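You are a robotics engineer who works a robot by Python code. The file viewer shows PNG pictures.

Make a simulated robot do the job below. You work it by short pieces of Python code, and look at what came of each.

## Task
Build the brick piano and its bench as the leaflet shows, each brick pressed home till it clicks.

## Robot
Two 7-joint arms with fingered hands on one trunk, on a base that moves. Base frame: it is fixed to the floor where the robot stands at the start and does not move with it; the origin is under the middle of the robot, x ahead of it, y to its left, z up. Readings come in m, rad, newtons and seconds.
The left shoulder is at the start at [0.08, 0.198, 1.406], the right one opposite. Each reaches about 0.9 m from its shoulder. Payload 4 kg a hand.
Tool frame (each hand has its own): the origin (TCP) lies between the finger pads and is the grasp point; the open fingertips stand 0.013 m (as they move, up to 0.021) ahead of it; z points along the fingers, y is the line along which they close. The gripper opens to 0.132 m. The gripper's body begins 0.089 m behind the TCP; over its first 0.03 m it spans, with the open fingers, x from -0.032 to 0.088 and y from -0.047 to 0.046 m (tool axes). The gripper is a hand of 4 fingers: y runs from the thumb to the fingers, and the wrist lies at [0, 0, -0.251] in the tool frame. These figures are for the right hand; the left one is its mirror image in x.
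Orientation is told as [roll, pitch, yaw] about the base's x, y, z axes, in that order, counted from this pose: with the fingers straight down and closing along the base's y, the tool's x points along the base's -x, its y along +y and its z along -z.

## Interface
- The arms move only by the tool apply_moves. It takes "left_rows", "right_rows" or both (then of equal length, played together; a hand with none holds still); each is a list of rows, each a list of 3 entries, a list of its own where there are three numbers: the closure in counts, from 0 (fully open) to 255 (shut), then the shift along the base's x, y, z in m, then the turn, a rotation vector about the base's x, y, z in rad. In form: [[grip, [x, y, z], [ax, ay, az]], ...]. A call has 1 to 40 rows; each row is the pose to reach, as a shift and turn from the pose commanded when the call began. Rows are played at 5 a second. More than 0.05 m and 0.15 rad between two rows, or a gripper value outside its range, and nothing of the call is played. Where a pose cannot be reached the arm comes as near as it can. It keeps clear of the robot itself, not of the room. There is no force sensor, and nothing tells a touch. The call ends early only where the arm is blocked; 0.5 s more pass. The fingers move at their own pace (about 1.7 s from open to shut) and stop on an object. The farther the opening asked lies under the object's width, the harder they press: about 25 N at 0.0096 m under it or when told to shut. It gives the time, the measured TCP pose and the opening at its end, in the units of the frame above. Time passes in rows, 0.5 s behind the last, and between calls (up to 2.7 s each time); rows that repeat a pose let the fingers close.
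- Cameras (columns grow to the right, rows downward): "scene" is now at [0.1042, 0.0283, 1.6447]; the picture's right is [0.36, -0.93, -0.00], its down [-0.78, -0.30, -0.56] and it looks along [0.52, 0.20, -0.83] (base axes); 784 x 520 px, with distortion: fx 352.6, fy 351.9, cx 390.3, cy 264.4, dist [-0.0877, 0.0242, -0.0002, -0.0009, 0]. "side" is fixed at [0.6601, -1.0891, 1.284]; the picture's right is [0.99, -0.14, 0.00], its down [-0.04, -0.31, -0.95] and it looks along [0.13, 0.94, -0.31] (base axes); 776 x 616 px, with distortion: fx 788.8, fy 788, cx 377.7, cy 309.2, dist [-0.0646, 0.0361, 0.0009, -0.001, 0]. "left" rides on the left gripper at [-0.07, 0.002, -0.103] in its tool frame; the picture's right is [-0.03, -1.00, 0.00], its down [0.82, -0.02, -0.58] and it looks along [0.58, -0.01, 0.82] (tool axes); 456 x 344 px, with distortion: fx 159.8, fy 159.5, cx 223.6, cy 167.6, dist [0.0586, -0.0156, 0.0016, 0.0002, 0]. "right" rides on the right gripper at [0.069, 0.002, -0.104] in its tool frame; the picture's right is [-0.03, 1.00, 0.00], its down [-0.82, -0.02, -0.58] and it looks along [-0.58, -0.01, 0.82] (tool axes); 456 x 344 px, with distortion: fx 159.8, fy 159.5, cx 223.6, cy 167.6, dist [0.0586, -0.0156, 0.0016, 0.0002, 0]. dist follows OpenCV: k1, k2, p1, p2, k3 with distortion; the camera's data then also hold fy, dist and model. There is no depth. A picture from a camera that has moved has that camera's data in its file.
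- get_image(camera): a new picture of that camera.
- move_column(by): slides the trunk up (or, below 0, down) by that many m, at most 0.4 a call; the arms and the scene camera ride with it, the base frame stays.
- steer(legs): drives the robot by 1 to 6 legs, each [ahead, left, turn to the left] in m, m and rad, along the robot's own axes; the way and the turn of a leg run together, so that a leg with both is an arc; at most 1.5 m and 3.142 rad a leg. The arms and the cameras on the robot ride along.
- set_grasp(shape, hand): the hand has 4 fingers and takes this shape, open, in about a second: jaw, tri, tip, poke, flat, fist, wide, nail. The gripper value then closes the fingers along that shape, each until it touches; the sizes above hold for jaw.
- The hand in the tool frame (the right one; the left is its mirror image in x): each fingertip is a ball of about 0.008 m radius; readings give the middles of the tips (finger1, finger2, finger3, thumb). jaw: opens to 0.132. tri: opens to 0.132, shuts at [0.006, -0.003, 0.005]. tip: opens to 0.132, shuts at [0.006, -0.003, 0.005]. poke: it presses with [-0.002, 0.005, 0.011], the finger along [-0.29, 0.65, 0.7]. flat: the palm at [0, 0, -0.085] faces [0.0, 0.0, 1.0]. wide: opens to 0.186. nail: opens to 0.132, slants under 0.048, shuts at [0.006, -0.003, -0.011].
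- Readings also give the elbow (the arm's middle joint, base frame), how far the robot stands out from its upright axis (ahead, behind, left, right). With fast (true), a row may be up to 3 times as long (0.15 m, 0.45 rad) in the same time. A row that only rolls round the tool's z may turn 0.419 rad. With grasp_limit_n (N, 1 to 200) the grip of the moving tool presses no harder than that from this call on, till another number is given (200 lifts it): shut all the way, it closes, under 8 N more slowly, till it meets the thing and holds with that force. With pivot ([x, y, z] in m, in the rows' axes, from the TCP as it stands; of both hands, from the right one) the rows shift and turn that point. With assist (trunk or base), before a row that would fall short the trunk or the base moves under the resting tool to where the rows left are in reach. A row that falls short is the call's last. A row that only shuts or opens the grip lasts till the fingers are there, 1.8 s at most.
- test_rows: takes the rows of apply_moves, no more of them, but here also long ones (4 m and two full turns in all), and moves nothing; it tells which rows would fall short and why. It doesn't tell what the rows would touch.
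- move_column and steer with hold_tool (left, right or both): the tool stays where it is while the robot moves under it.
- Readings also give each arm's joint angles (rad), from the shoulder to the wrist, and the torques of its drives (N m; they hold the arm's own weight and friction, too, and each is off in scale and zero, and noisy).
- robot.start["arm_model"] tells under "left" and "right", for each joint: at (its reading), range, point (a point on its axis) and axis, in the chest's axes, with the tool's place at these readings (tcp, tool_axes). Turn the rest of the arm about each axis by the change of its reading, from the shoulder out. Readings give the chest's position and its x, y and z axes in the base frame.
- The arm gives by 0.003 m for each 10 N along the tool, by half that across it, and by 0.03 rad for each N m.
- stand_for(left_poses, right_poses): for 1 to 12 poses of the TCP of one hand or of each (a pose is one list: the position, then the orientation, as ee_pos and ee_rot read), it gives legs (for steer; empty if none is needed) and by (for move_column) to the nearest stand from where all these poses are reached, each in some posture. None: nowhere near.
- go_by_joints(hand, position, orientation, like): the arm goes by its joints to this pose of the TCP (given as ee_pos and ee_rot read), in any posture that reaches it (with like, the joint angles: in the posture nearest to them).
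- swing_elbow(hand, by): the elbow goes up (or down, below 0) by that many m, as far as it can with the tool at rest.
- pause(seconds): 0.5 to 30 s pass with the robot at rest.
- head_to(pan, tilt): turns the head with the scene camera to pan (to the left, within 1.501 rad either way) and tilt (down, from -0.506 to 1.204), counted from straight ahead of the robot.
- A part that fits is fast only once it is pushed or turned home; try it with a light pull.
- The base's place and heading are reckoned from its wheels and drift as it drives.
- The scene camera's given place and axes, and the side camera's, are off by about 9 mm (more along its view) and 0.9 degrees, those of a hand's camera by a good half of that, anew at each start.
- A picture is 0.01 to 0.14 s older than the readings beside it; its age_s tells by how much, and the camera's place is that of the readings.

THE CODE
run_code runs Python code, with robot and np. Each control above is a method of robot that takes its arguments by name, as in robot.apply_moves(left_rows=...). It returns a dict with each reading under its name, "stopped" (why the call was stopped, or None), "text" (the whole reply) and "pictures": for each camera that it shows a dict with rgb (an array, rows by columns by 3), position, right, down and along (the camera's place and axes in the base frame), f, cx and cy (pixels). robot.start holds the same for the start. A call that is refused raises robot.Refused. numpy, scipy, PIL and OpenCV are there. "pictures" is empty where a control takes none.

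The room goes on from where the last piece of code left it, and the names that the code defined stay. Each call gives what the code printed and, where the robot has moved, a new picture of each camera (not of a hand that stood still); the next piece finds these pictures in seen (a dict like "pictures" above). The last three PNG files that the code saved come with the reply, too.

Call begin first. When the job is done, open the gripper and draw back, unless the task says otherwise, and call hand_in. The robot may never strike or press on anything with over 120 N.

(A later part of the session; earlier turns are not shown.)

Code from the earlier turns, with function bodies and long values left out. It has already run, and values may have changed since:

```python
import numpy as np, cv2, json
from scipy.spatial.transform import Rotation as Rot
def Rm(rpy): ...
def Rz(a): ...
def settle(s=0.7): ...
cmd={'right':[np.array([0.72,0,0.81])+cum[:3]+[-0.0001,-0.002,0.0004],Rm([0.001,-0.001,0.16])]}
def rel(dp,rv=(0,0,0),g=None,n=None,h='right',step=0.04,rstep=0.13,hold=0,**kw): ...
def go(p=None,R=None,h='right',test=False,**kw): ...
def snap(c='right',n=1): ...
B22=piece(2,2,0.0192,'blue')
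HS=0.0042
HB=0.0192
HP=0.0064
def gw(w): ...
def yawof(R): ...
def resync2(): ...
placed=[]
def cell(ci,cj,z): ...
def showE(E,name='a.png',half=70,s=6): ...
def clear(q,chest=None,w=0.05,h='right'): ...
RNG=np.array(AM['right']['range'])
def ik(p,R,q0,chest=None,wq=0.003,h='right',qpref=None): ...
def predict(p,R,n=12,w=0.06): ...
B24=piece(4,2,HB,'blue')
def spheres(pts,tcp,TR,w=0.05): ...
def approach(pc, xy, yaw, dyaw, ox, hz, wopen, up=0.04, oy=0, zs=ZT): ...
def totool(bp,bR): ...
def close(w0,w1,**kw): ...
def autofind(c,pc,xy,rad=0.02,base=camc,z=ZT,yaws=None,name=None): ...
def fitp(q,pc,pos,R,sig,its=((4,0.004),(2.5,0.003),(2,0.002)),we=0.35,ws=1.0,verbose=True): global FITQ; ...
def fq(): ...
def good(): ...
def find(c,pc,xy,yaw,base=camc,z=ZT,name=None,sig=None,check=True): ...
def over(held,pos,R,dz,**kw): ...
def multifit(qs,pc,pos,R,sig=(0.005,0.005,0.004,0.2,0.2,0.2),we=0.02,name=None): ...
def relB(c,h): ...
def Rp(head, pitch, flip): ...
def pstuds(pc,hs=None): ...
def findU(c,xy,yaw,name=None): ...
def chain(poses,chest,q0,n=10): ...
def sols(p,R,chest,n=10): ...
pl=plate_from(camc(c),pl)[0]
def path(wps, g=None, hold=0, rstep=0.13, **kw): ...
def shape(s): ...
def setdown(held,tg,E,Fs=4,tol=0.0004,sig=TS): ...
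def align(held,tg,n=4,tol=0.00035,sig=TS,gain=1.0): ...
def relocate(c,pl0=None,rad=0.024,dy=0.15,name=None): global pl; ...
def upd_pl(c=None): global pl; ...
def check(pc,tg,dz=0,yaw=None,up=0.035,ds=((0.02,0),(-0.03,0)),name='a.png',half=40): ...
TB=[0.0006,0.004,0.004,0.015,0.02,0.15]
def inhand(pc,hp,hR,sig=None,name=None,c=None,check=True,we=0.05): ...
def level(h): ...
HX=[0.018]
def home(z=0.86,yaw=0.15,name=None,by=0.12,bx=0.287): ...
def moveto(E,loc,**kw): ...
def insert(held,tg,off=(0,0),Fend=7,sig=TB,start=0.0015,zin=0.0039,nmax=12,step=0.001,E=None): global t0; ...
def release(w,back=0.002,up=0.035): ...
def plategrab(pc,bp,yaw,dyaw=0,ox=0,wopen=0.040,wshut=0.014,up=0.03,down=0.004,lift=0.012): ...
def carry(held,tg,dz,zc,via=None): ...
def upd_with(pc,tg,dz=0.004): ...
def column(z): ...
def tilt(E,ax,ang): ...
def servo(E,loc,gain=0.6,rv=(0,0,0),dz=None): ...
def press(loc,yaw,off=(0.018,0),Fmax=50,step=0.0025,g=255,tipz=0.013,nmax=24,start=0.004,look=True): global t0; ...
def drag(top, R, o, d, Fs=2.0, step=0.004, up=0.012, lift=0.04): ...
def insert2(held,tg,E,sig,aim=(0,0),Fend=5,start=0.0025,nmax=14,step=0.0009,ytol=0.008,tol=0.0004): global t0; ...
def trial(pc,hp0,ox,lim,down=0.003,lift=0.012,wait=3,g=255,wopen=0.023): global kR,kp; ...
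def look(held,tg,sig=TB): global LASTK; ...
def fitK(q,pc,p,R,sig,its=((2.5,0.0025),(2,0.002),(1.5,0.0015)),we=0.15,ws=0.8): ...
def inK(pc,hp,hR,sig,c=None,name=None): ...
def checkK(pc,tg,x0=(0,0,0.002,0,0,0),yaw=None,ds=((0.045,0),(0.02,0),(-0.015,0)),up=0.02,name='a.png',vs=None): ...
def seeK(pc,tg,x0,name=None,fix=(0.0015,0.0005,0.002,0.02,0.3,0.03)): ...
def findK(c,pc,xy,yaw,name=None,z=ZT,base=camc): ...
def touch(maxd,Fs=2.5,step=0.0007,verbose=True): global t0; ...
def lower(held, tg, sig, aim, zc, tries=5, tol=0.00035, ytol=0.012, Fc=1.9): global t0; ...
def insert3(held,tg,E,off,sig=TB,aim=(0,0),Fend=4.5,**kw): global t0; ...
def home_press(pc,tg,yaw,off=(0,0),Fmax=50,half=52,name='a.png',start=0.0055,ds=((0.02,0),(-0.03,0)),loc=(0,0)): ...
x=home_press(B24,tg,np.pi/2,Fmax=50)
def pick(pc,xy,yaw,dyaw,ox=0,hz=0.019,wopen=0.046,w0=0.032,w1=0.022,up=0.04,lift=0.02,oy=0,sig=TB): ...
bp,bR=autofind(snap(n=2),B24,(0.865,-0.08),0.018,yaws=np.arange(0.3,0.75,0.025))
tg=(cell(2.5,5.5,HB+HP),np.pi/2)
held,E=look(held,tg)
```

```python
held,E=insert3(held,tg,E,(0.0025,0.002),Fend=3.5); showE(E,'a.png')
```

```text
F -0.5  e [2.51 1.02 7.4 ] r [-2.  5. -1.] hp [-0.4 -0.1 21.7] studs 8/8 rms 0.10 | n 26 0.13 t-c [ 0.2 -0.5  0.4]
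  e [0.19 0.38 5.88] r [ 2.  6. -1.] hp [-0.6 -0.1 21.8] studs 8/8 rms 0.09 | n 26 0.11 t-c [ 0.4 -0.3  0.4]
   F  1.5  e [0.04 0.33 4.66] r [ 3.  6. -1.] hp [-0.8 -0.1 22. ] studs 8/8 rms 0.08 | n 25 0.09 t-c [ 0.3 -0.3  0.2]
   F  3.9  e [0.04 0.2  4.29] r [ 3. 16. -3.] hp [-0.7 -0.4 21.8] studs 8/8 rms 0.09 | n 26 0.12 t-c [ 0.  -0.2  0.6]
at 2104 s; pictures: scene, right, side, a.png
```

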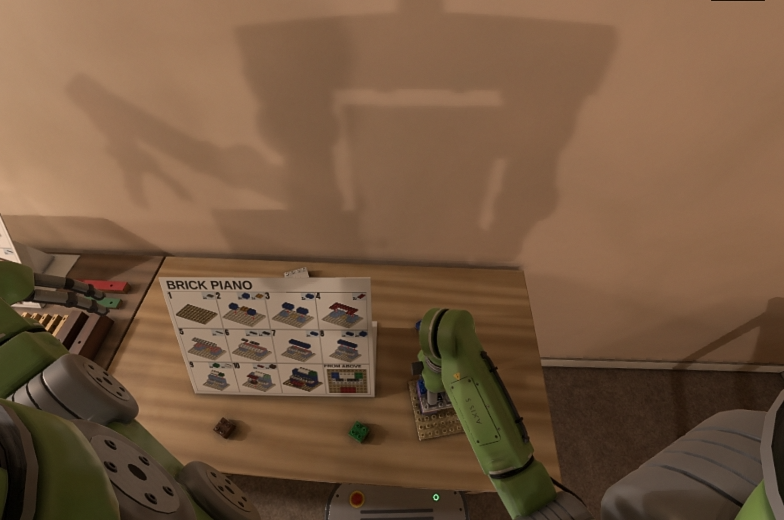

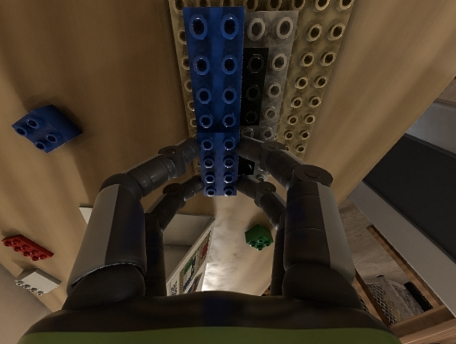

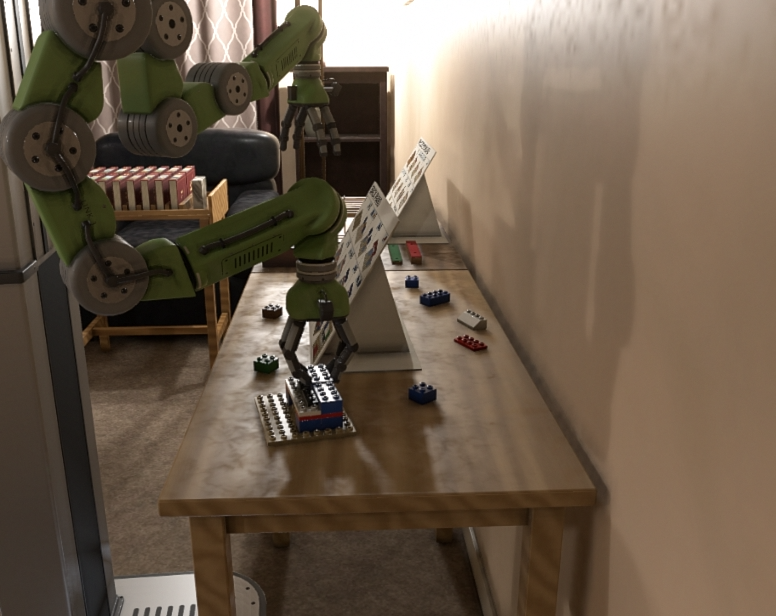

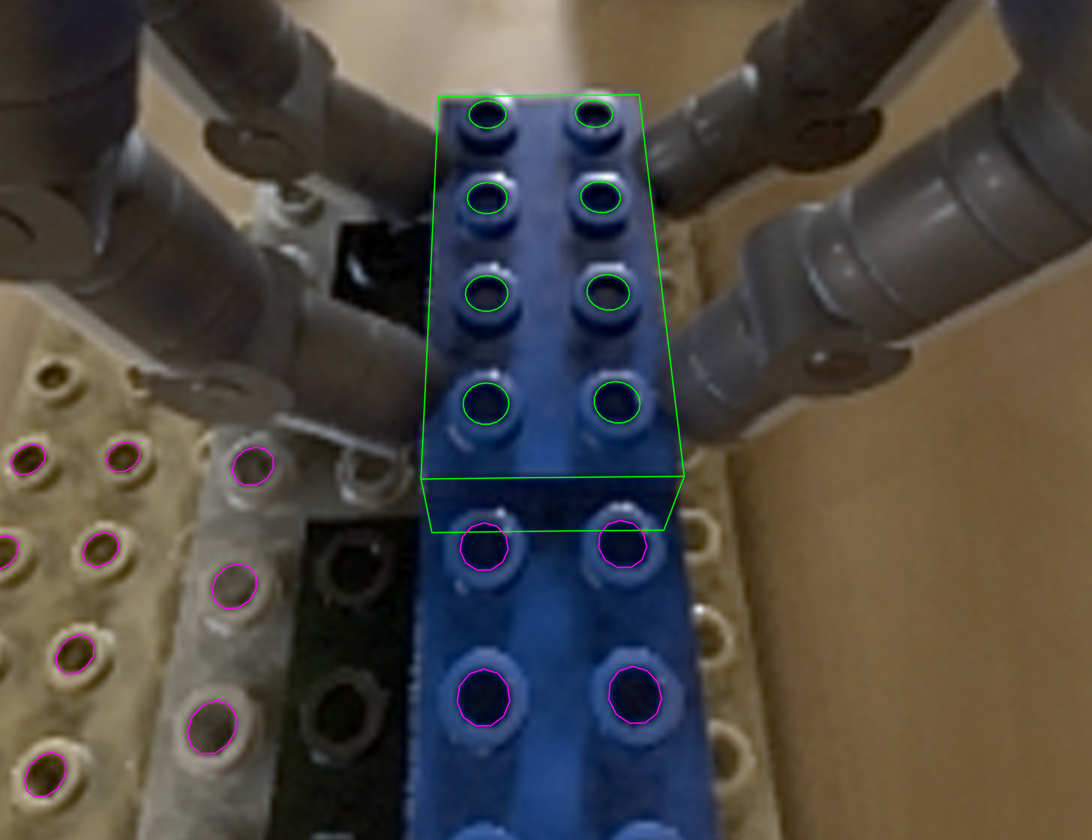

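```python
release(0.039,back=0.0015,up=0.04); upd_with(B24,tg,0.004)
x=check(B24,tg,0.0035,half=52)
```

```text
plate shift [-0.1 -0.1  0.3] 5.0 30 0.09
INSPECT mm [0.   0.4  3.79] top [0.16 0.1 ] mrad [12.8  6.7  1.9] [(109, 8), (81, 8)] 0.045 loc [(25, 0.09), (29, 0.09)]
at 2111 s; pictures: scene, right, side, a.png
```

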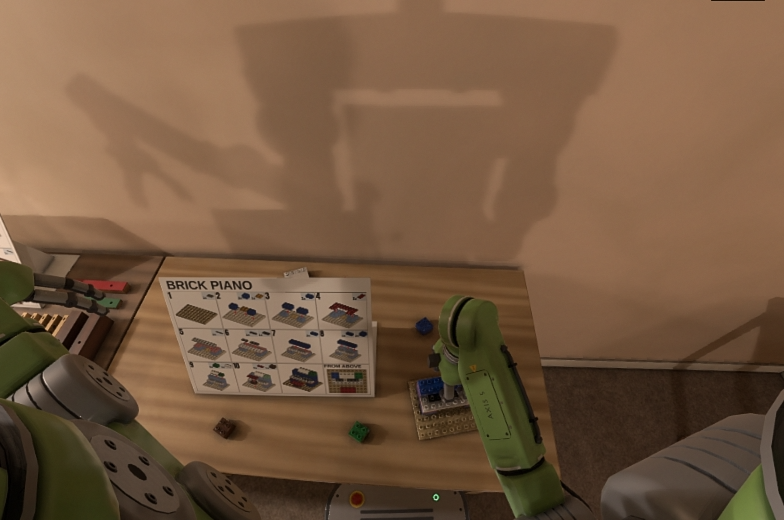

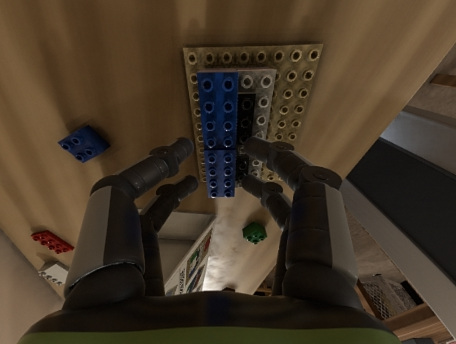

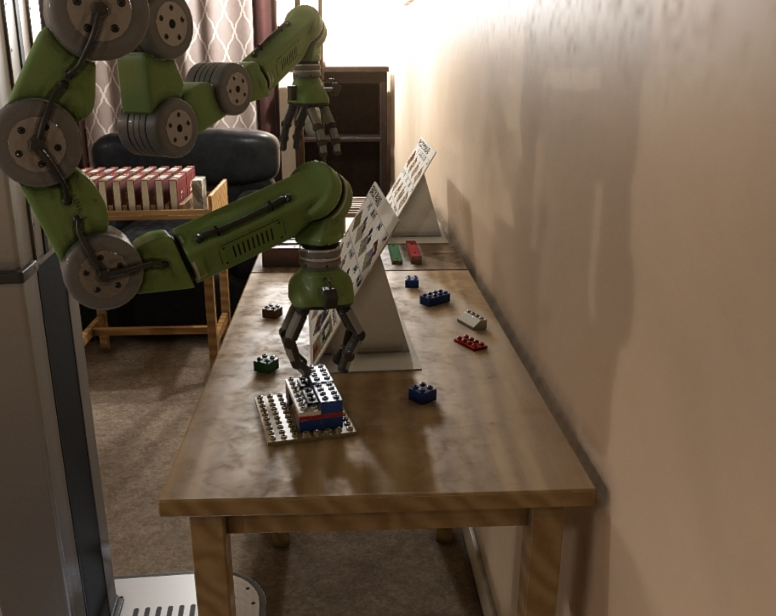

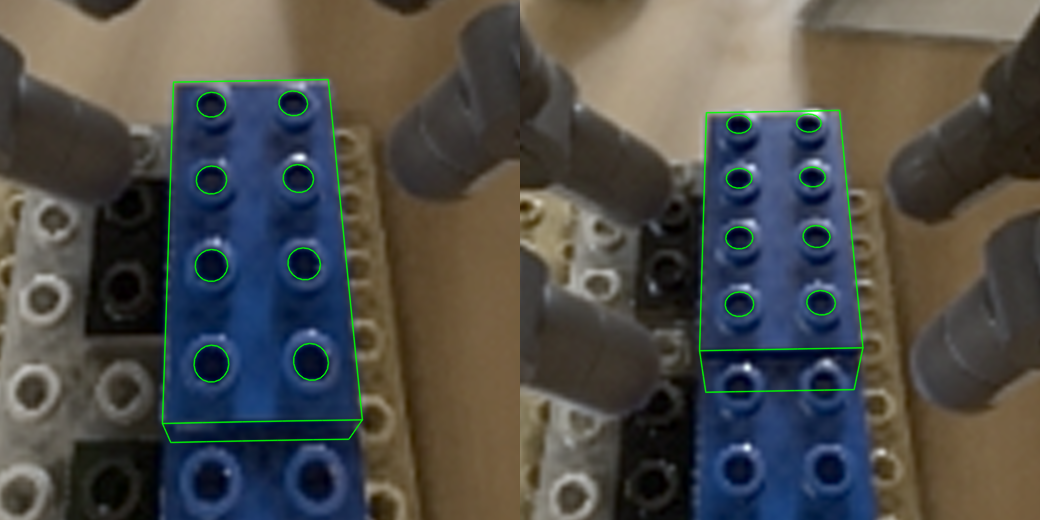

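```python
x=home_press(B24,tg,np.pi/2,Fmax=50)
```

```text
press offset [ 0.1 -0.2  9.6] 28 0.11
 (2N 3.8|-0.8,-0.3) (8N 3.3|-0.3,-0.2) (12N 2.7|-0.1,-0.1) (18N 2.2|-0.3,-0.1) (20N 0.3|-0.1,-0.1) (24N -0.8|-1.0,-0.1) (28N -0.9|-1.0,-0.0) (35N -1.1|-0.7,0.0) (41N -1.4|-0.5,0.1) (47N -1.5|-0.5,0.1) (56N -1.6|-0.4,0.2)
  plate shift [1.  1.1 0.2] -5.5 37 0.09
INSPECT mm [-0.1   0.38 -0.11] top [0.09 0.15] mrad [10.1  8.   1.4] [(105, 8), (87, 8)] 0.035 loc [(26, 0.09), (30, 0.1)]
at 2134 s; pictures: scene, right, side, a.png
```

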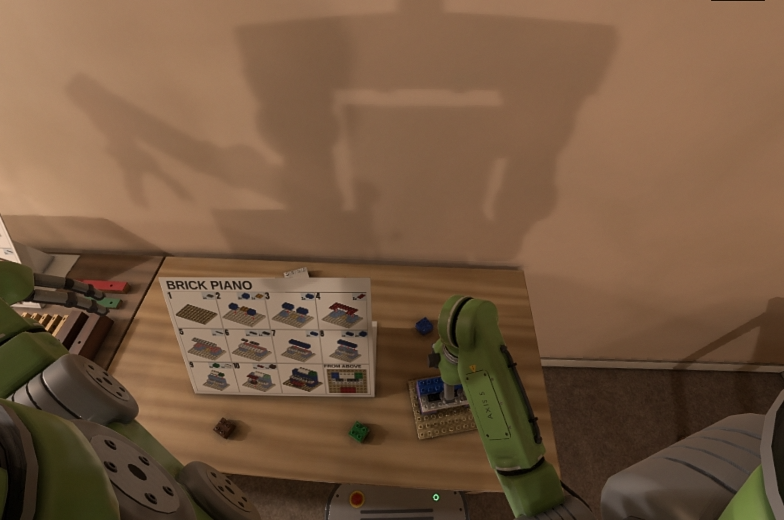

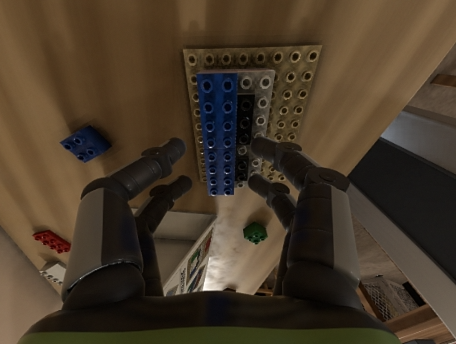

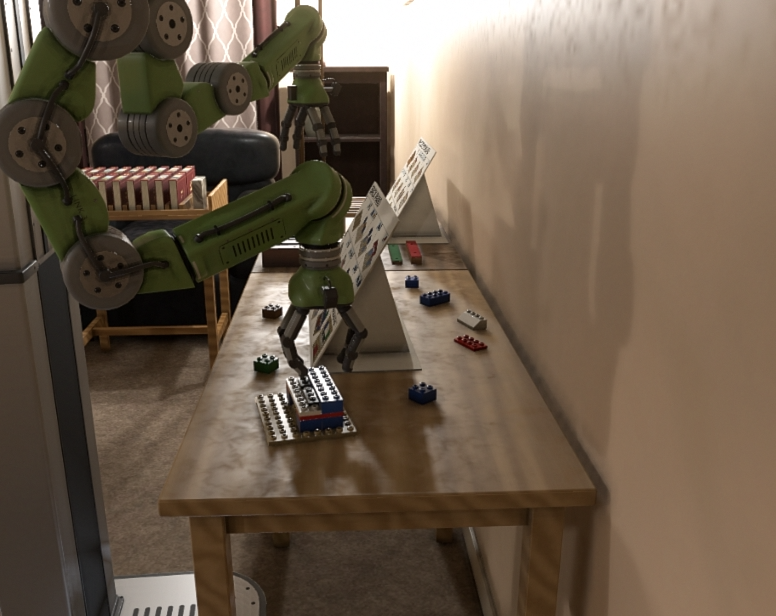

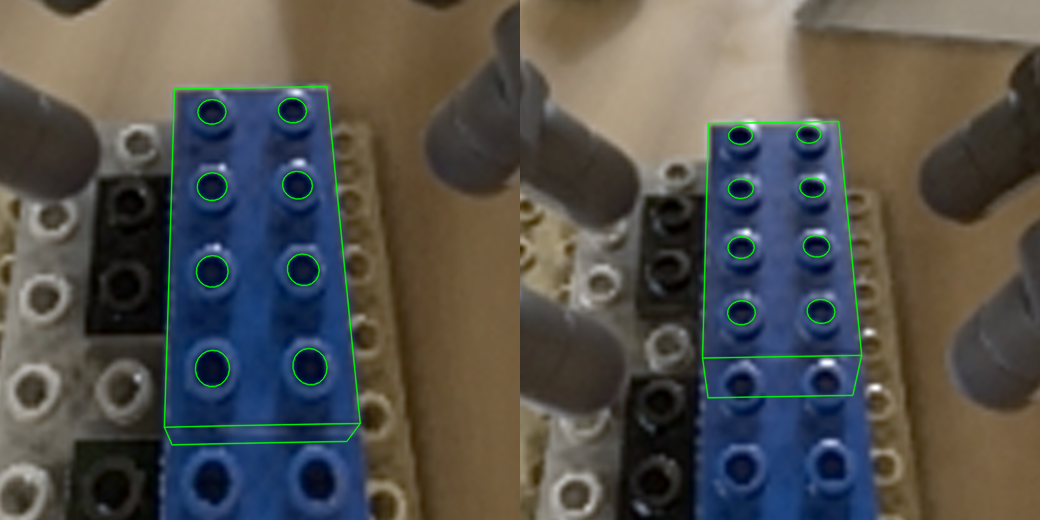

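```python
c=snap(n=2); bp,bR=autofind(c,B22,(0.886,0.04),0.02,yaws=np.arange(0,np.pi/2,0.025),name='a.png'); print(pl,cmd['right'][0])
```

```text
  auto score 0.45
  found [0.8915 0.0388 0.76  ] 0.5951 studs 4/4 rms 0.18
[ 0.6998 -0.0027  0.7708  0.1394] [0.7313 0.0038 0.8464]
at 2134 s; pictures: a.png
```

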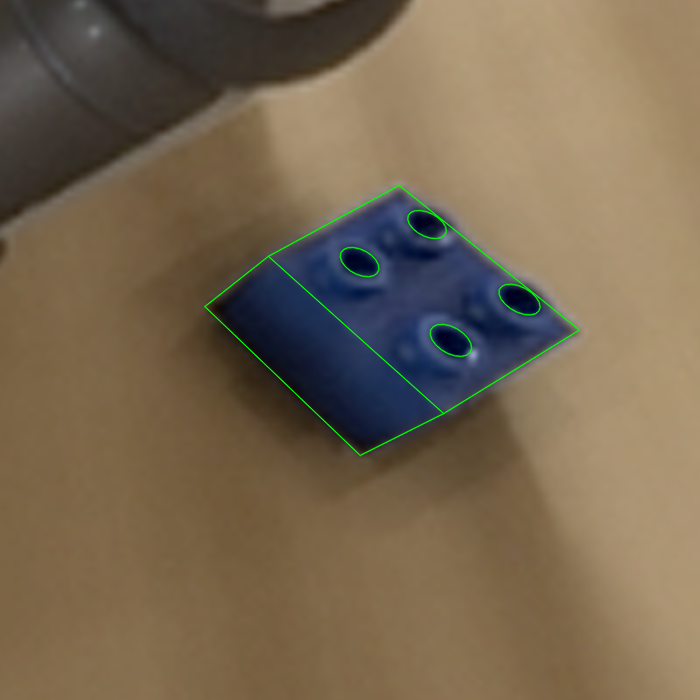

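```python
go([0.80,0.02,0.86]); 
predict([0.8915,0.039,0.779],[0,0,0.595+np.pi/4])
go([0.8915,0.039,0.85],[0,0,0.595+np.pi/4])
held=pick(B22,(0.8915,0.0388),0.595,np.pi/4,wopen=0.035,w0=0.016,w1=0.007)
```

```text
predict: ik err 0.0 leaflet 0.069 (end 0.069 ) wall 0.136 q [-0.27  0.16  0.3   1.22  2.45  2.06 -0.23]
resync [ 0.2  0.2 -0.3] [-0.8  6.3  1.6]
  found [0.8896 0.0389 0.76  ] 0.5901 studs 4/4 rms 0.10
  found [0.8899 0.0397 0.76  ] 0.5897 studs 4/4 rms 0.12
  inhand [ 0.38 -0.37 18.04] [   0.   -0. -782.] w 0.0356 studs 4/4 rms 0.10 t 2141.1
  inhand [ 0.51  0.44 18.83] [   0.    -0.  -784.7] w 0.0356 studs 4/4 rms 0.09 t 2142.3
  inhand [ 0.09 -0.28 17.05] [  -1.4    8.4 -818. ] w 0.0115 studs 4/4 rms 0.03 t 2146.9
at 2147 s; pictures: scene, right, side, a.png
```

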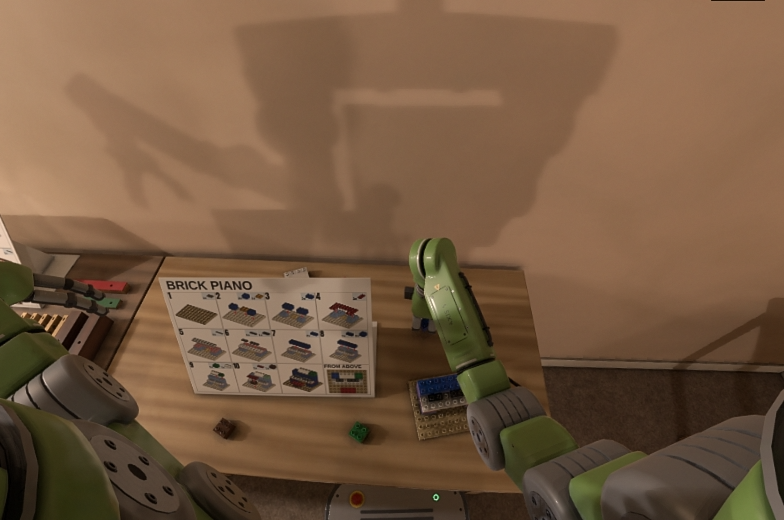

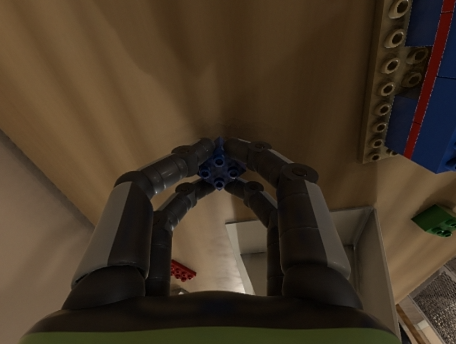

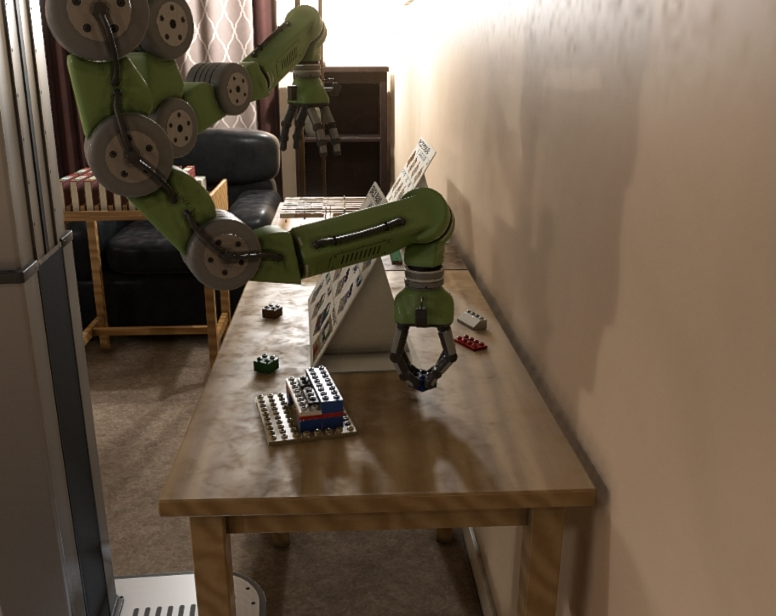

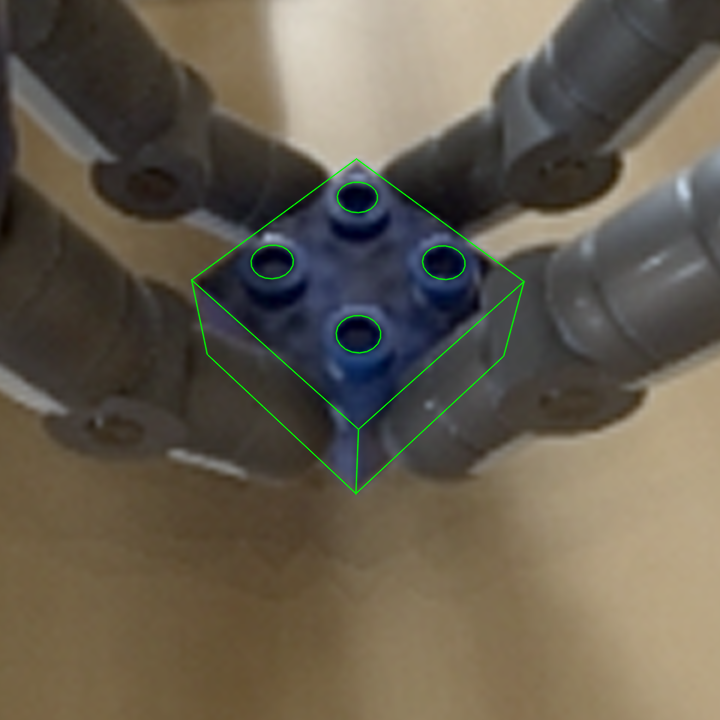

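```python
tg=(cell(7.5,5.5,2*HB+HP),0.0)
carry(level(held),tg,0.014,0.865)
upd_with(B22,tg,0.014)
held,E=look(held,tg)
held,E=insert2(held,tg,E,TB,Fend=4); showE(E,'a.png')
```

```text
plate shift [ 0.2 -0.5 -0.2] 1.3 31 0.12
  e [-0.16  0.44 13.88] r [-15.   4.  -5.] hp [ 0.1 -0.2 17.4] studs 4/4 rms 0.04 | n 31 0.12 t-c [ 0.  -0.   0.2]
  e [-0.78  0.41  7.13] r [-11.   3.  -4.] hp [-0.  -0.  17.2] studs 4/4 rms 0.06 | n 31 0.13 t-c [-0.8  0.1  0.5]
  e [0.41 0.2  6.75] r [-6. -5. -1.] hp [ 0.  -0.1 17.2] studs 4/4 rms 0.07 | n 31 0.14 t-c [-0.   0.2  0.3]
   F  0.4  e [ 0.05 -0.07  5.77] r [-3.  1.  0.] hp [ 0.  -0.  17.5] studs 4/4 rms 0.07 | n 31 0.12 t-c [-0.1  0.   0.5]
   F  1.0  e [-0.22  0.01  5.01] r [-2.  1.  4.] hp [ 0.1  0.  17. ] studs 4/4 rms 0.04 | n 31 0.14 t-c [-0.3  0.1  0.2]
   F  0.8  e [-0.14  0.13  4.83] r [-2.  6.  6.] hp [ 0.   0.  17.2] studs 4/4 rms 0.05 | n 31 0.14 t-c [-0.3  0.1  1.1]
   F  2.6  e [-0.14  0.36  4.12] r [-3.  4. -2.] hp [ 0.2  0.  17. ] studs 4/4 rms 0.03 | n 31 0.13 t-c [-0.4  0.5  1.1]
   F  5.8  e [0.21 0.66 3.51] r [ 0.  1. -2.] hp [-0.3  0.2 17.4] studs 4/4 rms 0.06 | n 31 0.12 t-c [-0.4  0.6  1.8]
at 2160 s; pictures: scene, right, side, a.png
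```

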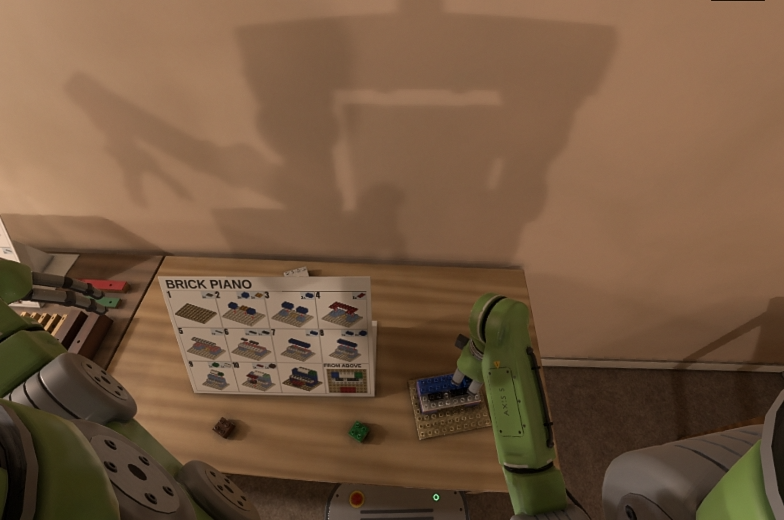

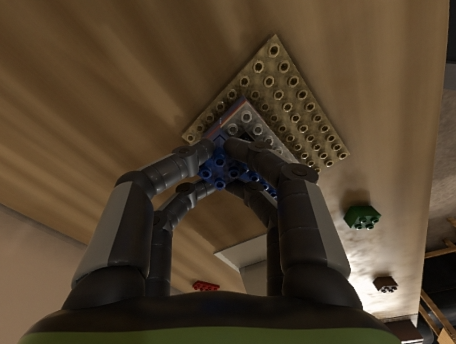

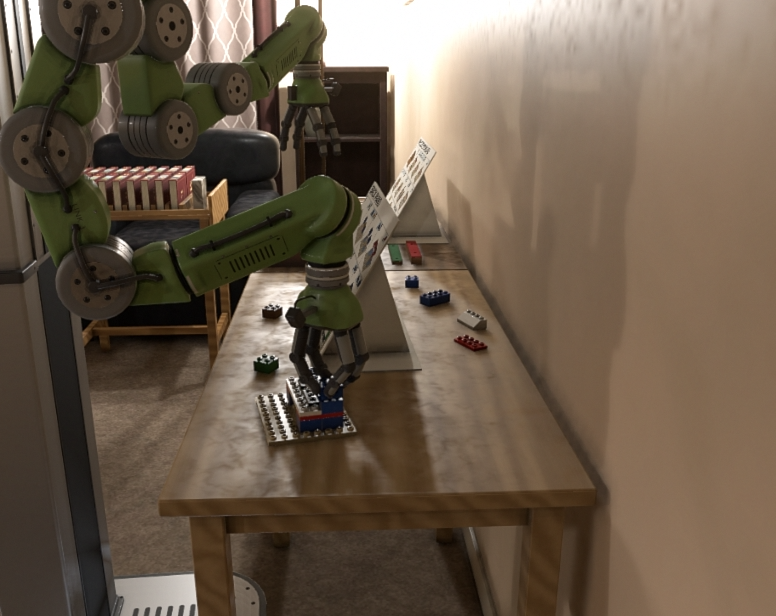

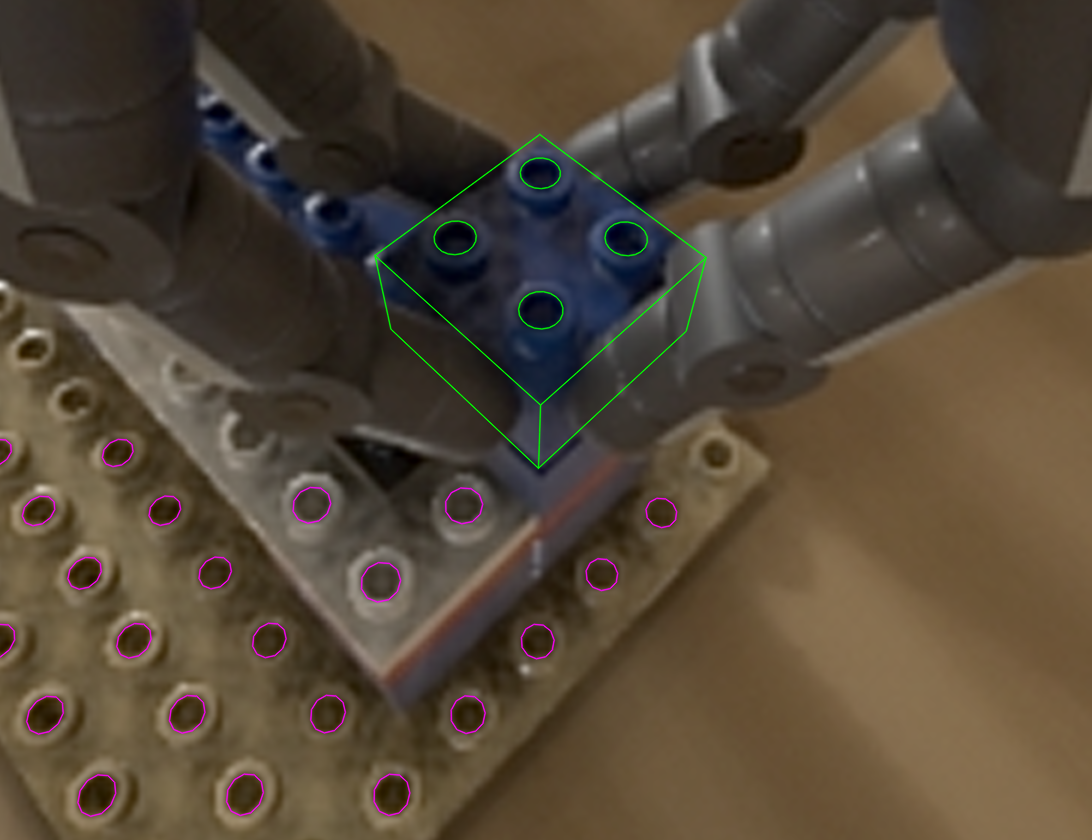

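```python
release(0.03,back=0.0015,up=0.04); upd_with(B22,tg,0.0035)
rel([0,0,0],g=gw(0.05),hold=1)
x=check(B22,tg,0.0035,yaw=pl[3]+np.pi/2*0.6)
```

```text
plate shift [ 0.4 -0.   0.1] 2.5 36 0.14
INSPECT mm [-0.39  0.06  4.09] top [-0.16  0.21] mrad [-6.4  9.6  3.5] [(74, 4), (64, 4)] 0.034 loc [(38, 0.12), (23, 0.15)]
at 2168 s; pictures: scene, right, side, a.png
```

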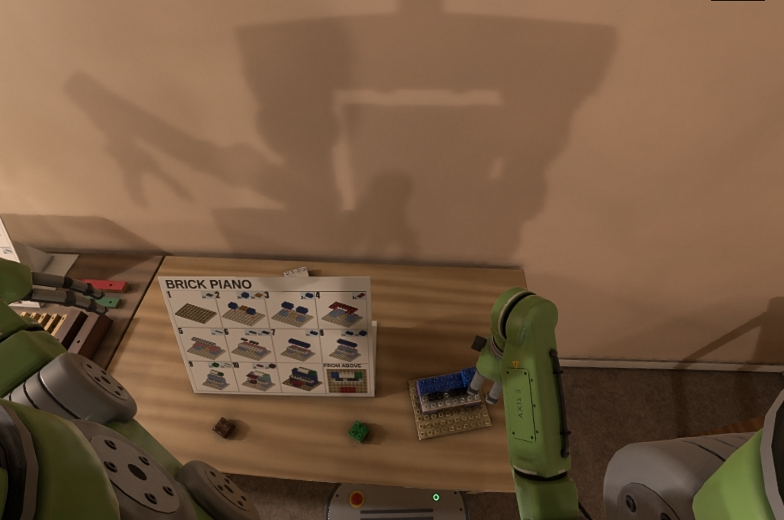

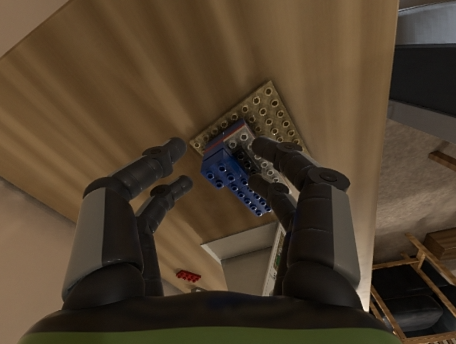

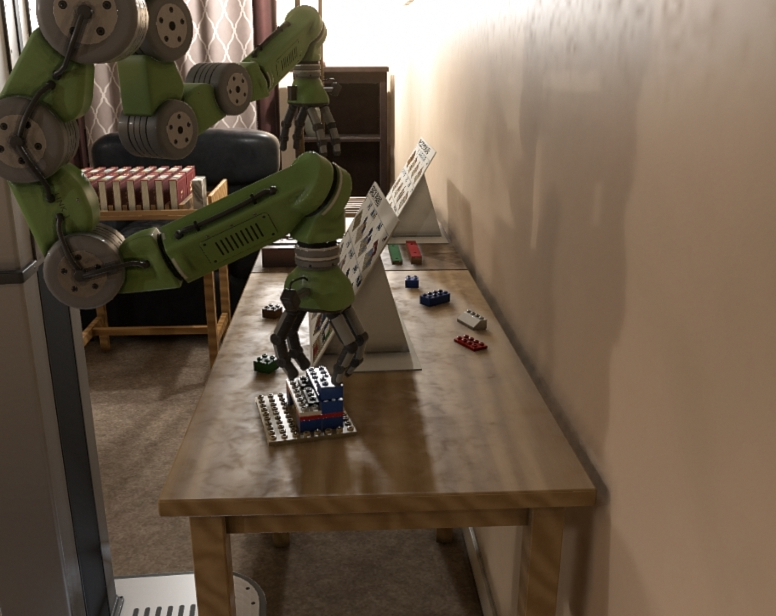

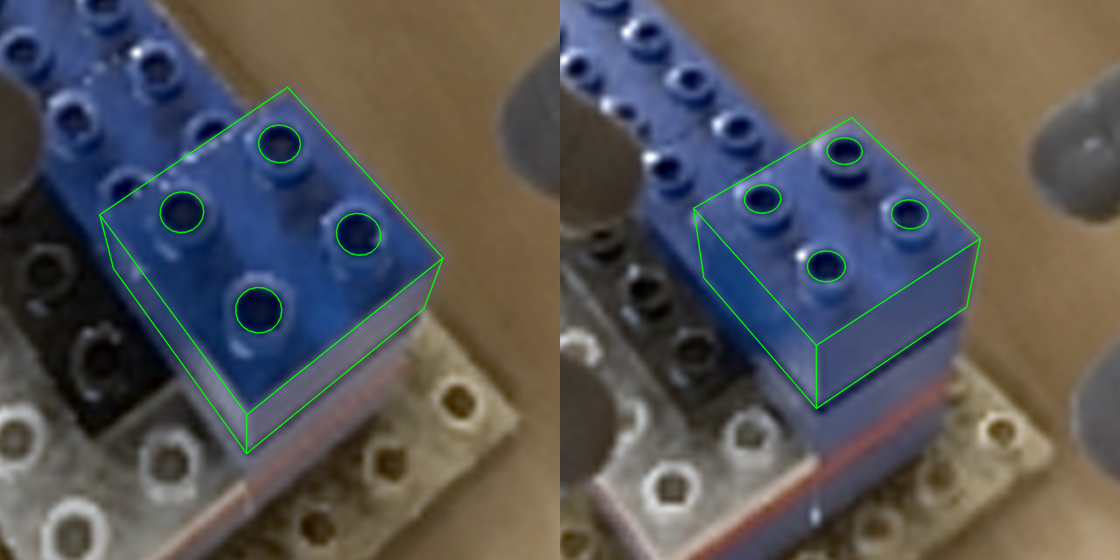

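```python
x=home_press(B22,tg,np.pi/2,off=(0.018,0),Fmax=38,half=40)
```

```text
press offset [ 0.7 -0.3  9. ] 21 0.29
 (1N 4.0|-0.3,0.3) (6N 2.2|0.1,0.3) (12N 1.7|0.4,0.6) (13N 0.3|0.5,0.8) (16N -1.2|0.8,0.8) (23N -1.5|0.7,0.5) (28N -1.5|0.7,0.5) (36N -2.1|1.2,0.5) (42N -2.3|1.5,0.4)
  plate shift [-0.2 -0.6  0.2] -2.9 33 0.13
INSPECT mm [-0.25  0.13  0.26] top [-0.01  0.08] mrad [ 2.1 10.3  0.3] [(73, 4), (48, 4)] 0.015 loc [(29, 0.13), (25, 0.14)]
at 2191 s; pictures: scene, right, side, a.png
```

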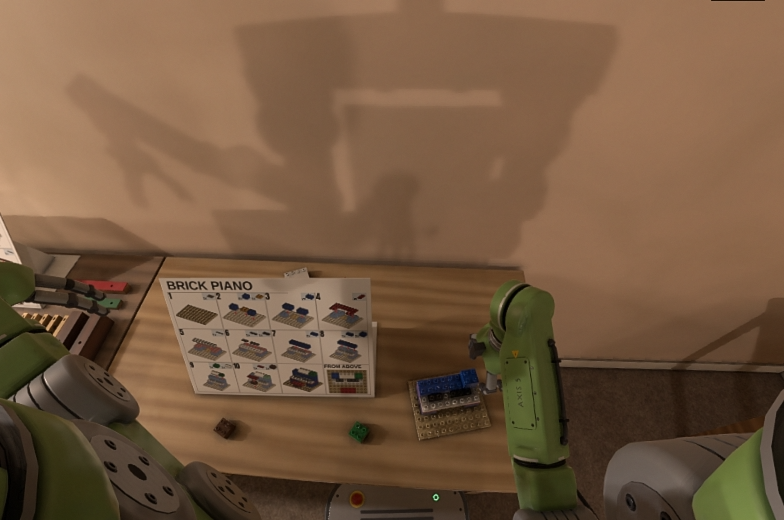

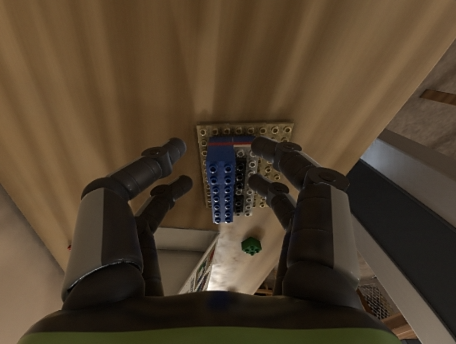

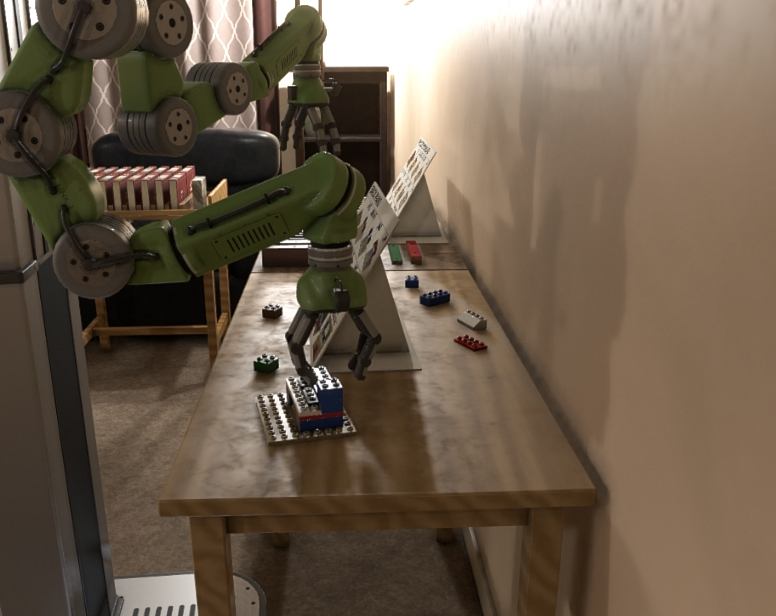

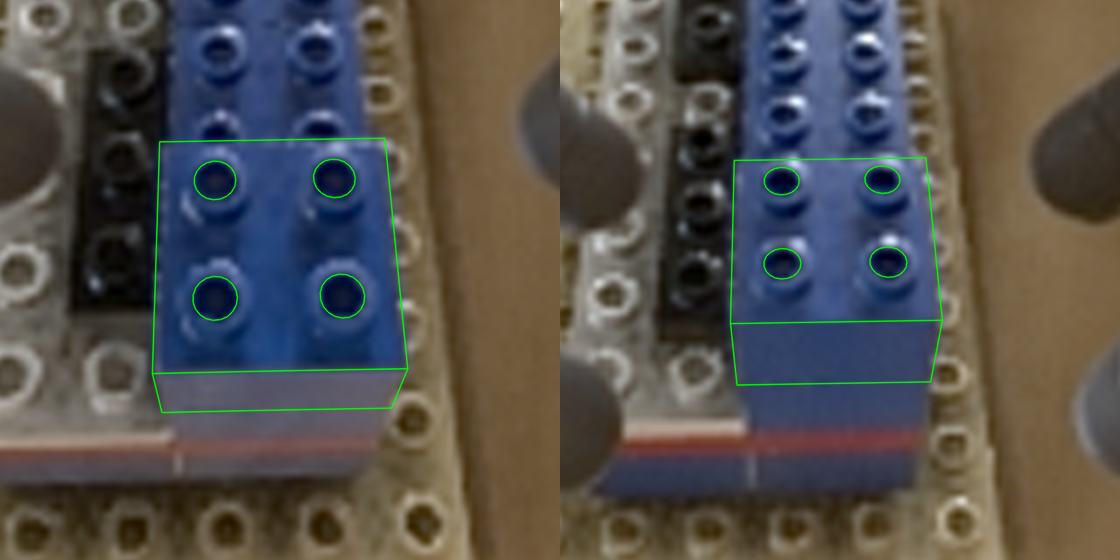

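```python
def chestof(bx,by,hd,z): return (np.array([bx,by,z])+Rz(hd)@np.array([0.003,0.002,0]),Rz(hd))
def tiltR(yaw,tdir,t):
    # tool yaw 'yaw' (straight down), then leaned so that the wrist moves toward direction tdir by angle t
    ax=np.array([-np.sin(tdir),np.cos(tdir),0]); return Rot.from_rotvec(ax*t).as_matrix()@Rm([0,0,yaw])
qn=np.array([0,0,0.5,1.4,2.4,2.1,0.])
def sols(p,R,ch,w=0.06,n=6,seed=0,usual=True):
    rs=np.random.RandomState(seed); out=[]
    for i in range(n):
        q0=qn+rs.randn(7)*np.array([.5,.4,.3,.4,.4,.4,1.5]) if usual else RNG[:,0]+rs.rand(7)*(RNG[:,1]-RNG[:,0])
        q,e=ik(p,R,q0,ch,wq=0.0005)
        if e<0.001: out.append((clear(q,ch,w),q))
    return out
import time; t_=time.time()
for nm,xy,hz,opts in [('b22',(0.985,0.674),0.779,[(0,0,0),(0,np.pi,0.15)]),('b24',(1.012,0.541),0.779,[(0.58,0,0),(0.58-np.pi/2,0.58+np.pi/2,0.3),(0.58-np.pi/2,0.58+np.pi/2,0.45),(0.58-np.pi/2,0.58+np.pi/2,0.6),(0.58,np.pi,0.2)])]:
  for yaw,td,t in opts:
    res=[]
    for b in [(0.30,0.80,0),(0.30,0.87,0),(0.30,0.95,0),(0.30,1.0,0),(0.40,0.5,0),(0.40,0.5,0.3)]:
        for z in (1.2,1.27,1.34,1.42):
            s=sols(np.r_[xy,hz],tiltR(yaw,td,t),chestof(*b,z),n=2)
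            if s: cl,q=max(s,key=lambda a:min(a[0])); res.append((round(min(cl),3),b,z,np.round(q,1).tolist()))
    res.sort(key=lambda a:-a[0]); print(nm,(round(yaw,2),round(td,2),t)); [print('   ',r) for r in res[:4]]
print(time.time()-t_)
```

```text
b22 (0, 0, 0)
    (np.float64(0.06), (0.3, 1.0, 0), 1.2, [0.2, 1.1, -0.0, 0.5, 2.5, 1.9, 0.8])
    (np.float64(0.053), (0.3, 0.95, 0), 1.2, [0.1, 1.0, 0.1, 0.6, 2.5, 2.0, 0.8])
    (np.float64(0.039), (0.3, 0.87, 0), 1.2, [0.0, 0.9, 0.0, 0.7, 2.5, 2.0, 0.9])
    (np.float64(0.026), (0.3, 0.8, 0), 1.2, [-0.1, 1.0, 0.1, 0.6, 2.5, 2.0, 1.0])
b22 (0, 3.14, 0.15)
    (np.float64(0.052), (0.3, 1.0, 0), 1.2, [0.2, 0.8, 0.1, 0.8, 2.5, 2.0, 0.7])
    (np.float64(0.052), (0.3, 1.0, 0), 1.27, [0.2, 0.8, 0.1, 0.6, 2.7, 1.6, 0.8])
    (np.float64(0.048), (0.3, 0.95, 0), 1.2, [0.1, 0.7, 0.2, 0.9, 2.5, 2.0, 0.8])
    (np.float64(0.048), (0.3, 0.95, 0), 1.27, [0.1, 0.8, 0.1, 0.7, 2.6, 1.7, 0.9])
b24 (0.58, 0, 0)
    (np.float64(0.031), (0.4, 0.5, 0.3), 1.42, [-0.1, 0.9, -0.2, 0.3, 2.8, 1.2, 1.1])
    (np.float64(-0.032), (0.4, 0.5, 0.3), 1.34, [-0.1, 0.5, 0.2, 0.8, 2.6, 1.8, 0.8])
    (np.float64(-0.035), (0.4, 0.5, 0), 1.27, [-0.4, 0.8, 0.1, 0.6, 2.6, 1.8, 0.8])
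    (np.float64(-0.038), (0.4, 0.5, 0), 1.2, [-0.4, 0.7, 0.2, 0.8, 2.4, 2.2, 0.7])
b24 (-0.99, 2.15, 0.3)
    (np.float64(-0.009), (0.3, 0.95, 0), 1.2, [0.3, 1.0, -0.1, 0.6, 2.4, 1.6, 1.8])
    (np.float64(-0.016), (0.3, 0.87, 0), 1.27, [0.1, 1.0, -0.1, 0.4, 2.5, 1.4, 2.1])
    (np.float64(-0.019), (0.3, 0.87, 0), 1.2, [0.1, 0.9, 0.1, 0.7, 2.4, 1.8, 1.9])
    (np.float64(-0.028), (0.3, 0.8, 0), 1.27, [0.0, 1.0, -0.1, 0.5, 2.4, 1.5, 2.2])
b24 (-0.99, 2.15, 0.45)
    (np.float64(0.02), (0.3, 1.0, 0), 1.2, [0.3, 0.9, -0.0, 0.7, 2.4, 1.5, 1.9])
    (np.float64(0.016), (0.3, 0.95, 0), 1.2, [0.2, 0.8, 0.0, 0.8, 2.3, 1.6, 1.9])
    (np.float64(0.013), (0.3, 0.95, 0), 1.27, [0.2, 1.0, -0.1, 0.6, 2.4, 1.3, 2.1])
    (np.float64(0.005), (0.3, 0.87, 0), 1.2, [0.1, 0.7, 0.1, 0.8, 2.3, 1.7, 2.0])
b24 (-0.99, 2.15, 0.6)
    (np.float64(0.043), (0.3, 1.0, 0), 1.2, [0.3, 0.8, 0.0, 0.9, 2.3, 1.5, 1.9])
    (np.float64(0.041), (0.3, 1.0, 0), 1.27, [0.3, 0.9, -0.1, 0.6, 2.4, 1.2, 2.2])
    (np.float64(0.038), (0.3, 0.95, 0), 1.2, [0.2, 0.7, 0.1, 0.9, 2.2, 1.6, 2.0])
    (np.float64(0.037), (0.3, 0.95, 0), 1.27, [0.2, 0.8, -0.1, 0.7, 2.3, 1.3, 2.2])
b24 (0.58, 3.14, 0.2)
    (np.float64(-0.02), (0.4, 0.5, 0.3), 1.42, [-0.1, 0.4, 0.1, 0.8, 2.7, 1.3, 1.1])
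    (np.float64(-0.029), (0.3, 0.87, 0), 1.27, [0.2, 1.0, -0.1, 0.5, 2.8, 1.4, 0.3])
    (np.float64(-0.033), (0.4, 0.5, 0), 1.34, [-0.5, 0.6, 0.1, 0.7, 2.6, 1.5, 1.0])
    (np.float64(-0.036), (0.3, 0.95, 0), 1.2, [0.4, 1.1, -0.1, 0.5, 2.7, 1.6, 0.2])
25.562324047088623
at 2191 s; pictures: none, as the robot has not moved
```

```python
t_=time.time()
for nm,xy,hz,opts in [('slope',(1.057,0.374),0.779,[(0.31,np.pi,0.15),(0.31,np.pi,0.3),(0.31,np.pi,0.45),(1.88,-1.26-0.6,0.6),(1.88,-1.26-0.4,0.9),(1.88,-1.26-0.4,1.1)]),('red',(1.025,0.265),0.768,[(1.9,-1.7,0.3),(1.9,-1.7,0.5),(1.9,-1.7,0.7),(0.3,np.pi,0.0),(0.3,np.pi,0.15)])]:
  for yaw,td,t in opts:
    res=[]
    for b in [(0.41,0.11,0),(0.41,0.3,0),(0.41,0.5,0),(0.41,0.4,0.3),(0.41,0.15,0.3)]:
        for z in (1.2,1.28,1.36,1.425):
            s=sols(np.r_[xy,hz],tiltR(yaw,td,t),chestof(*b,z),n=2)
            if s: cl,q=max(s,key=lambda a:min(a[0])); res.append((np.round(cl,3).tolist(),b,z,np.round(q,1).tolist()))
    res.sort(key=lambda a:-min(a[0])); print(nm,(round(yaw,2),round(td,2),t)); [print('   ',r) for r in res[:4]]
print(time.time()-t_)
```

```text
slope (0.31, 3.14, 0.15)
    ([0.009, 0.026], (0.41, 0.4, 0.3), 1.425, [0.0, 0.6, -0.0, 0.6, 2.7, 1.3, 1.2])
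    ([-0.013, 0.026], (0.41, 0.3, 0), 1.28, [-0.5, 1.0, -0.1, 0.4, 2.6, 1.5, 1.3])
    ([-0.014, 0.026], (0.41, 0.5, 0), 1.36, [-0.1, 0.7, 0.0, 0.7, 2.7, 1.4, 1.0])
    ([-0.033, 0.026], (0.41, 0.4, 0.3), 1.36, [0.0, 0.4, 0.2, 0.9, 2.6, 1.6, 1.1])
slope (0.31, 3.14, 0.3)
    ([-0.006, 0.029], (0.41, 0.5, 0), 1.425, [-0.1, 0.7, -0.1, 0.5, 2.8, 1.0, 1.2])
    ([-0.02, 0.029], (0.41, 0.4, 0.3), 1.425, [-0.0, 0.4, 0.1, 0.8, 2.7, 1.2, 1.3])
    ([-0.03, 0.029], (0.41, 0.15, 0.3), 1.28, [-0.4, 0.9, -0.1, 0.5, 2.5, 1.4, 1.6])
    ([-0.038, 0.029], (0.41, 0.5, 0), 1.36, [-0.1, 0.4, 0.1, 0.9, 2.7, 1.4, 1.0])
slope (0.31, 3.14, 0.45)
    ([-0.036, 0.031], (0.41, 0.4, 0.3), 1.36, [-0.0, 0.1, 0.2, 1.2, 2.6, 1.3, 1.3])
    ([-0.038, 0.031], (0.41, 0.3, 0), 1.36, [-0.5, 0.7, -0.1, 0.6, 2.6, 1.0, 1.7])
    ([-0.039, 0.031], (0.41, 0.15, 0.3), 1.28, [-0.5, 0.7, 0.1, 0.7, 2.4, 1.4, 1.7])
    ([-0.04, 0.031], (0.41, 0.5, 0), 1.36, [-0.2, 0.4, 0.1, 1.1, 2.7, 1.2, 1.1])
slope (1.88, -1.86, 0.6)
slope (1.88, -1.66, 0.9)
slope (1.88, -1.66, 1.1)
red (1.9, -1.7, 0.3)
    ([-0.006, 0.023], (0.41, 0.11, 0), 1.2, [-0.5, 0.9, 0.0, 0.7, 2.8, 1.8, -0.4])
    ([-0.008, 0.023], (0.41, 0.15, 0.3), 1.2, [-0.1, 0.4, 0.4, 1.1, 2.7, 2.1, -0.6])
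    ([-0.017, 0.023], (0.41, 0.15, 0.3), 1.28, [-0.1, 0.5, 0.2, 1.0, 2.8, 1.8, -0.5])
    ([-0.037, 0.023], (0.41, 0.4, 0.3), 1.28, [0.4, 0.2, 0.5, 1.0, 2.7, 2.1, -1.1])
red (1.9, -1.7, 0.5)
    ([-0.04, 0.023], (0.41, 0.5, 0), 1.2, [0.3, 0.5, 0.3, 0.9, 2.8, 2.3, -1.3])
    ([-0.044, 0.023], (0.41, 0.4, 0.3), 1.2, [0.5, 0.2, 0.6, 1.1, 2.8, 2.3, -1.2])
red (1.9, -1.7, 0.7)
red (0.3, 3.14, 0.0)
    ([0.0, 0.037], (0.41, 0.4, 0.3), 1.425, [0.2, 0.5, 0.0, 0.7, 2.7, 1.4, 0.9])
    ([-0.014, 0.037], (0.41, 0.5, 0), 1.36, [0.1, 0.7, 0.0, 0.6, 2.7, 1.6, 0.7])
    ([-0.038, 0.037], (0.41, 0.3, 0), 1.2, [-0.3, 0.6, 0.3, 0.9, 2.3, 2.2, 0.8])
    ([-0.039, 0.037], (0.41, 0.5, 0), 1.28, [0.1, 0.6, 0.2, 0.9, 2.5, 2.0, 0.5])
red (0.3, 3.14, 0.15)
    ([-0.004, 0.049], (0.41, 0.5, 0), 1.425, [0.1, 0.8, -0.2, 0.6, 2.8, 1.1, 0.9])
    ([-0.024, 0.048], (0.41, 0.4, 0.3), 1.425, [0.2, 0.3, 0.1, 0.9, 2.7, 1.4, 0.9])
    ([-0.027, 0.048], (0.41, 0.15, 0.3), 1.36, [-0.3, 0.6, 0.0, 0.7, 2.6, 1.5, 1.4])
    ([-0.03, 0.048], (0.41, 0.3, 0), 1.36, [-0.3, 0.6, 0.1, 0.7, 2.7, 1.5, 1.2])
32.783265590667725
at 2191 s; pictures: none, as the robot has not moved
```

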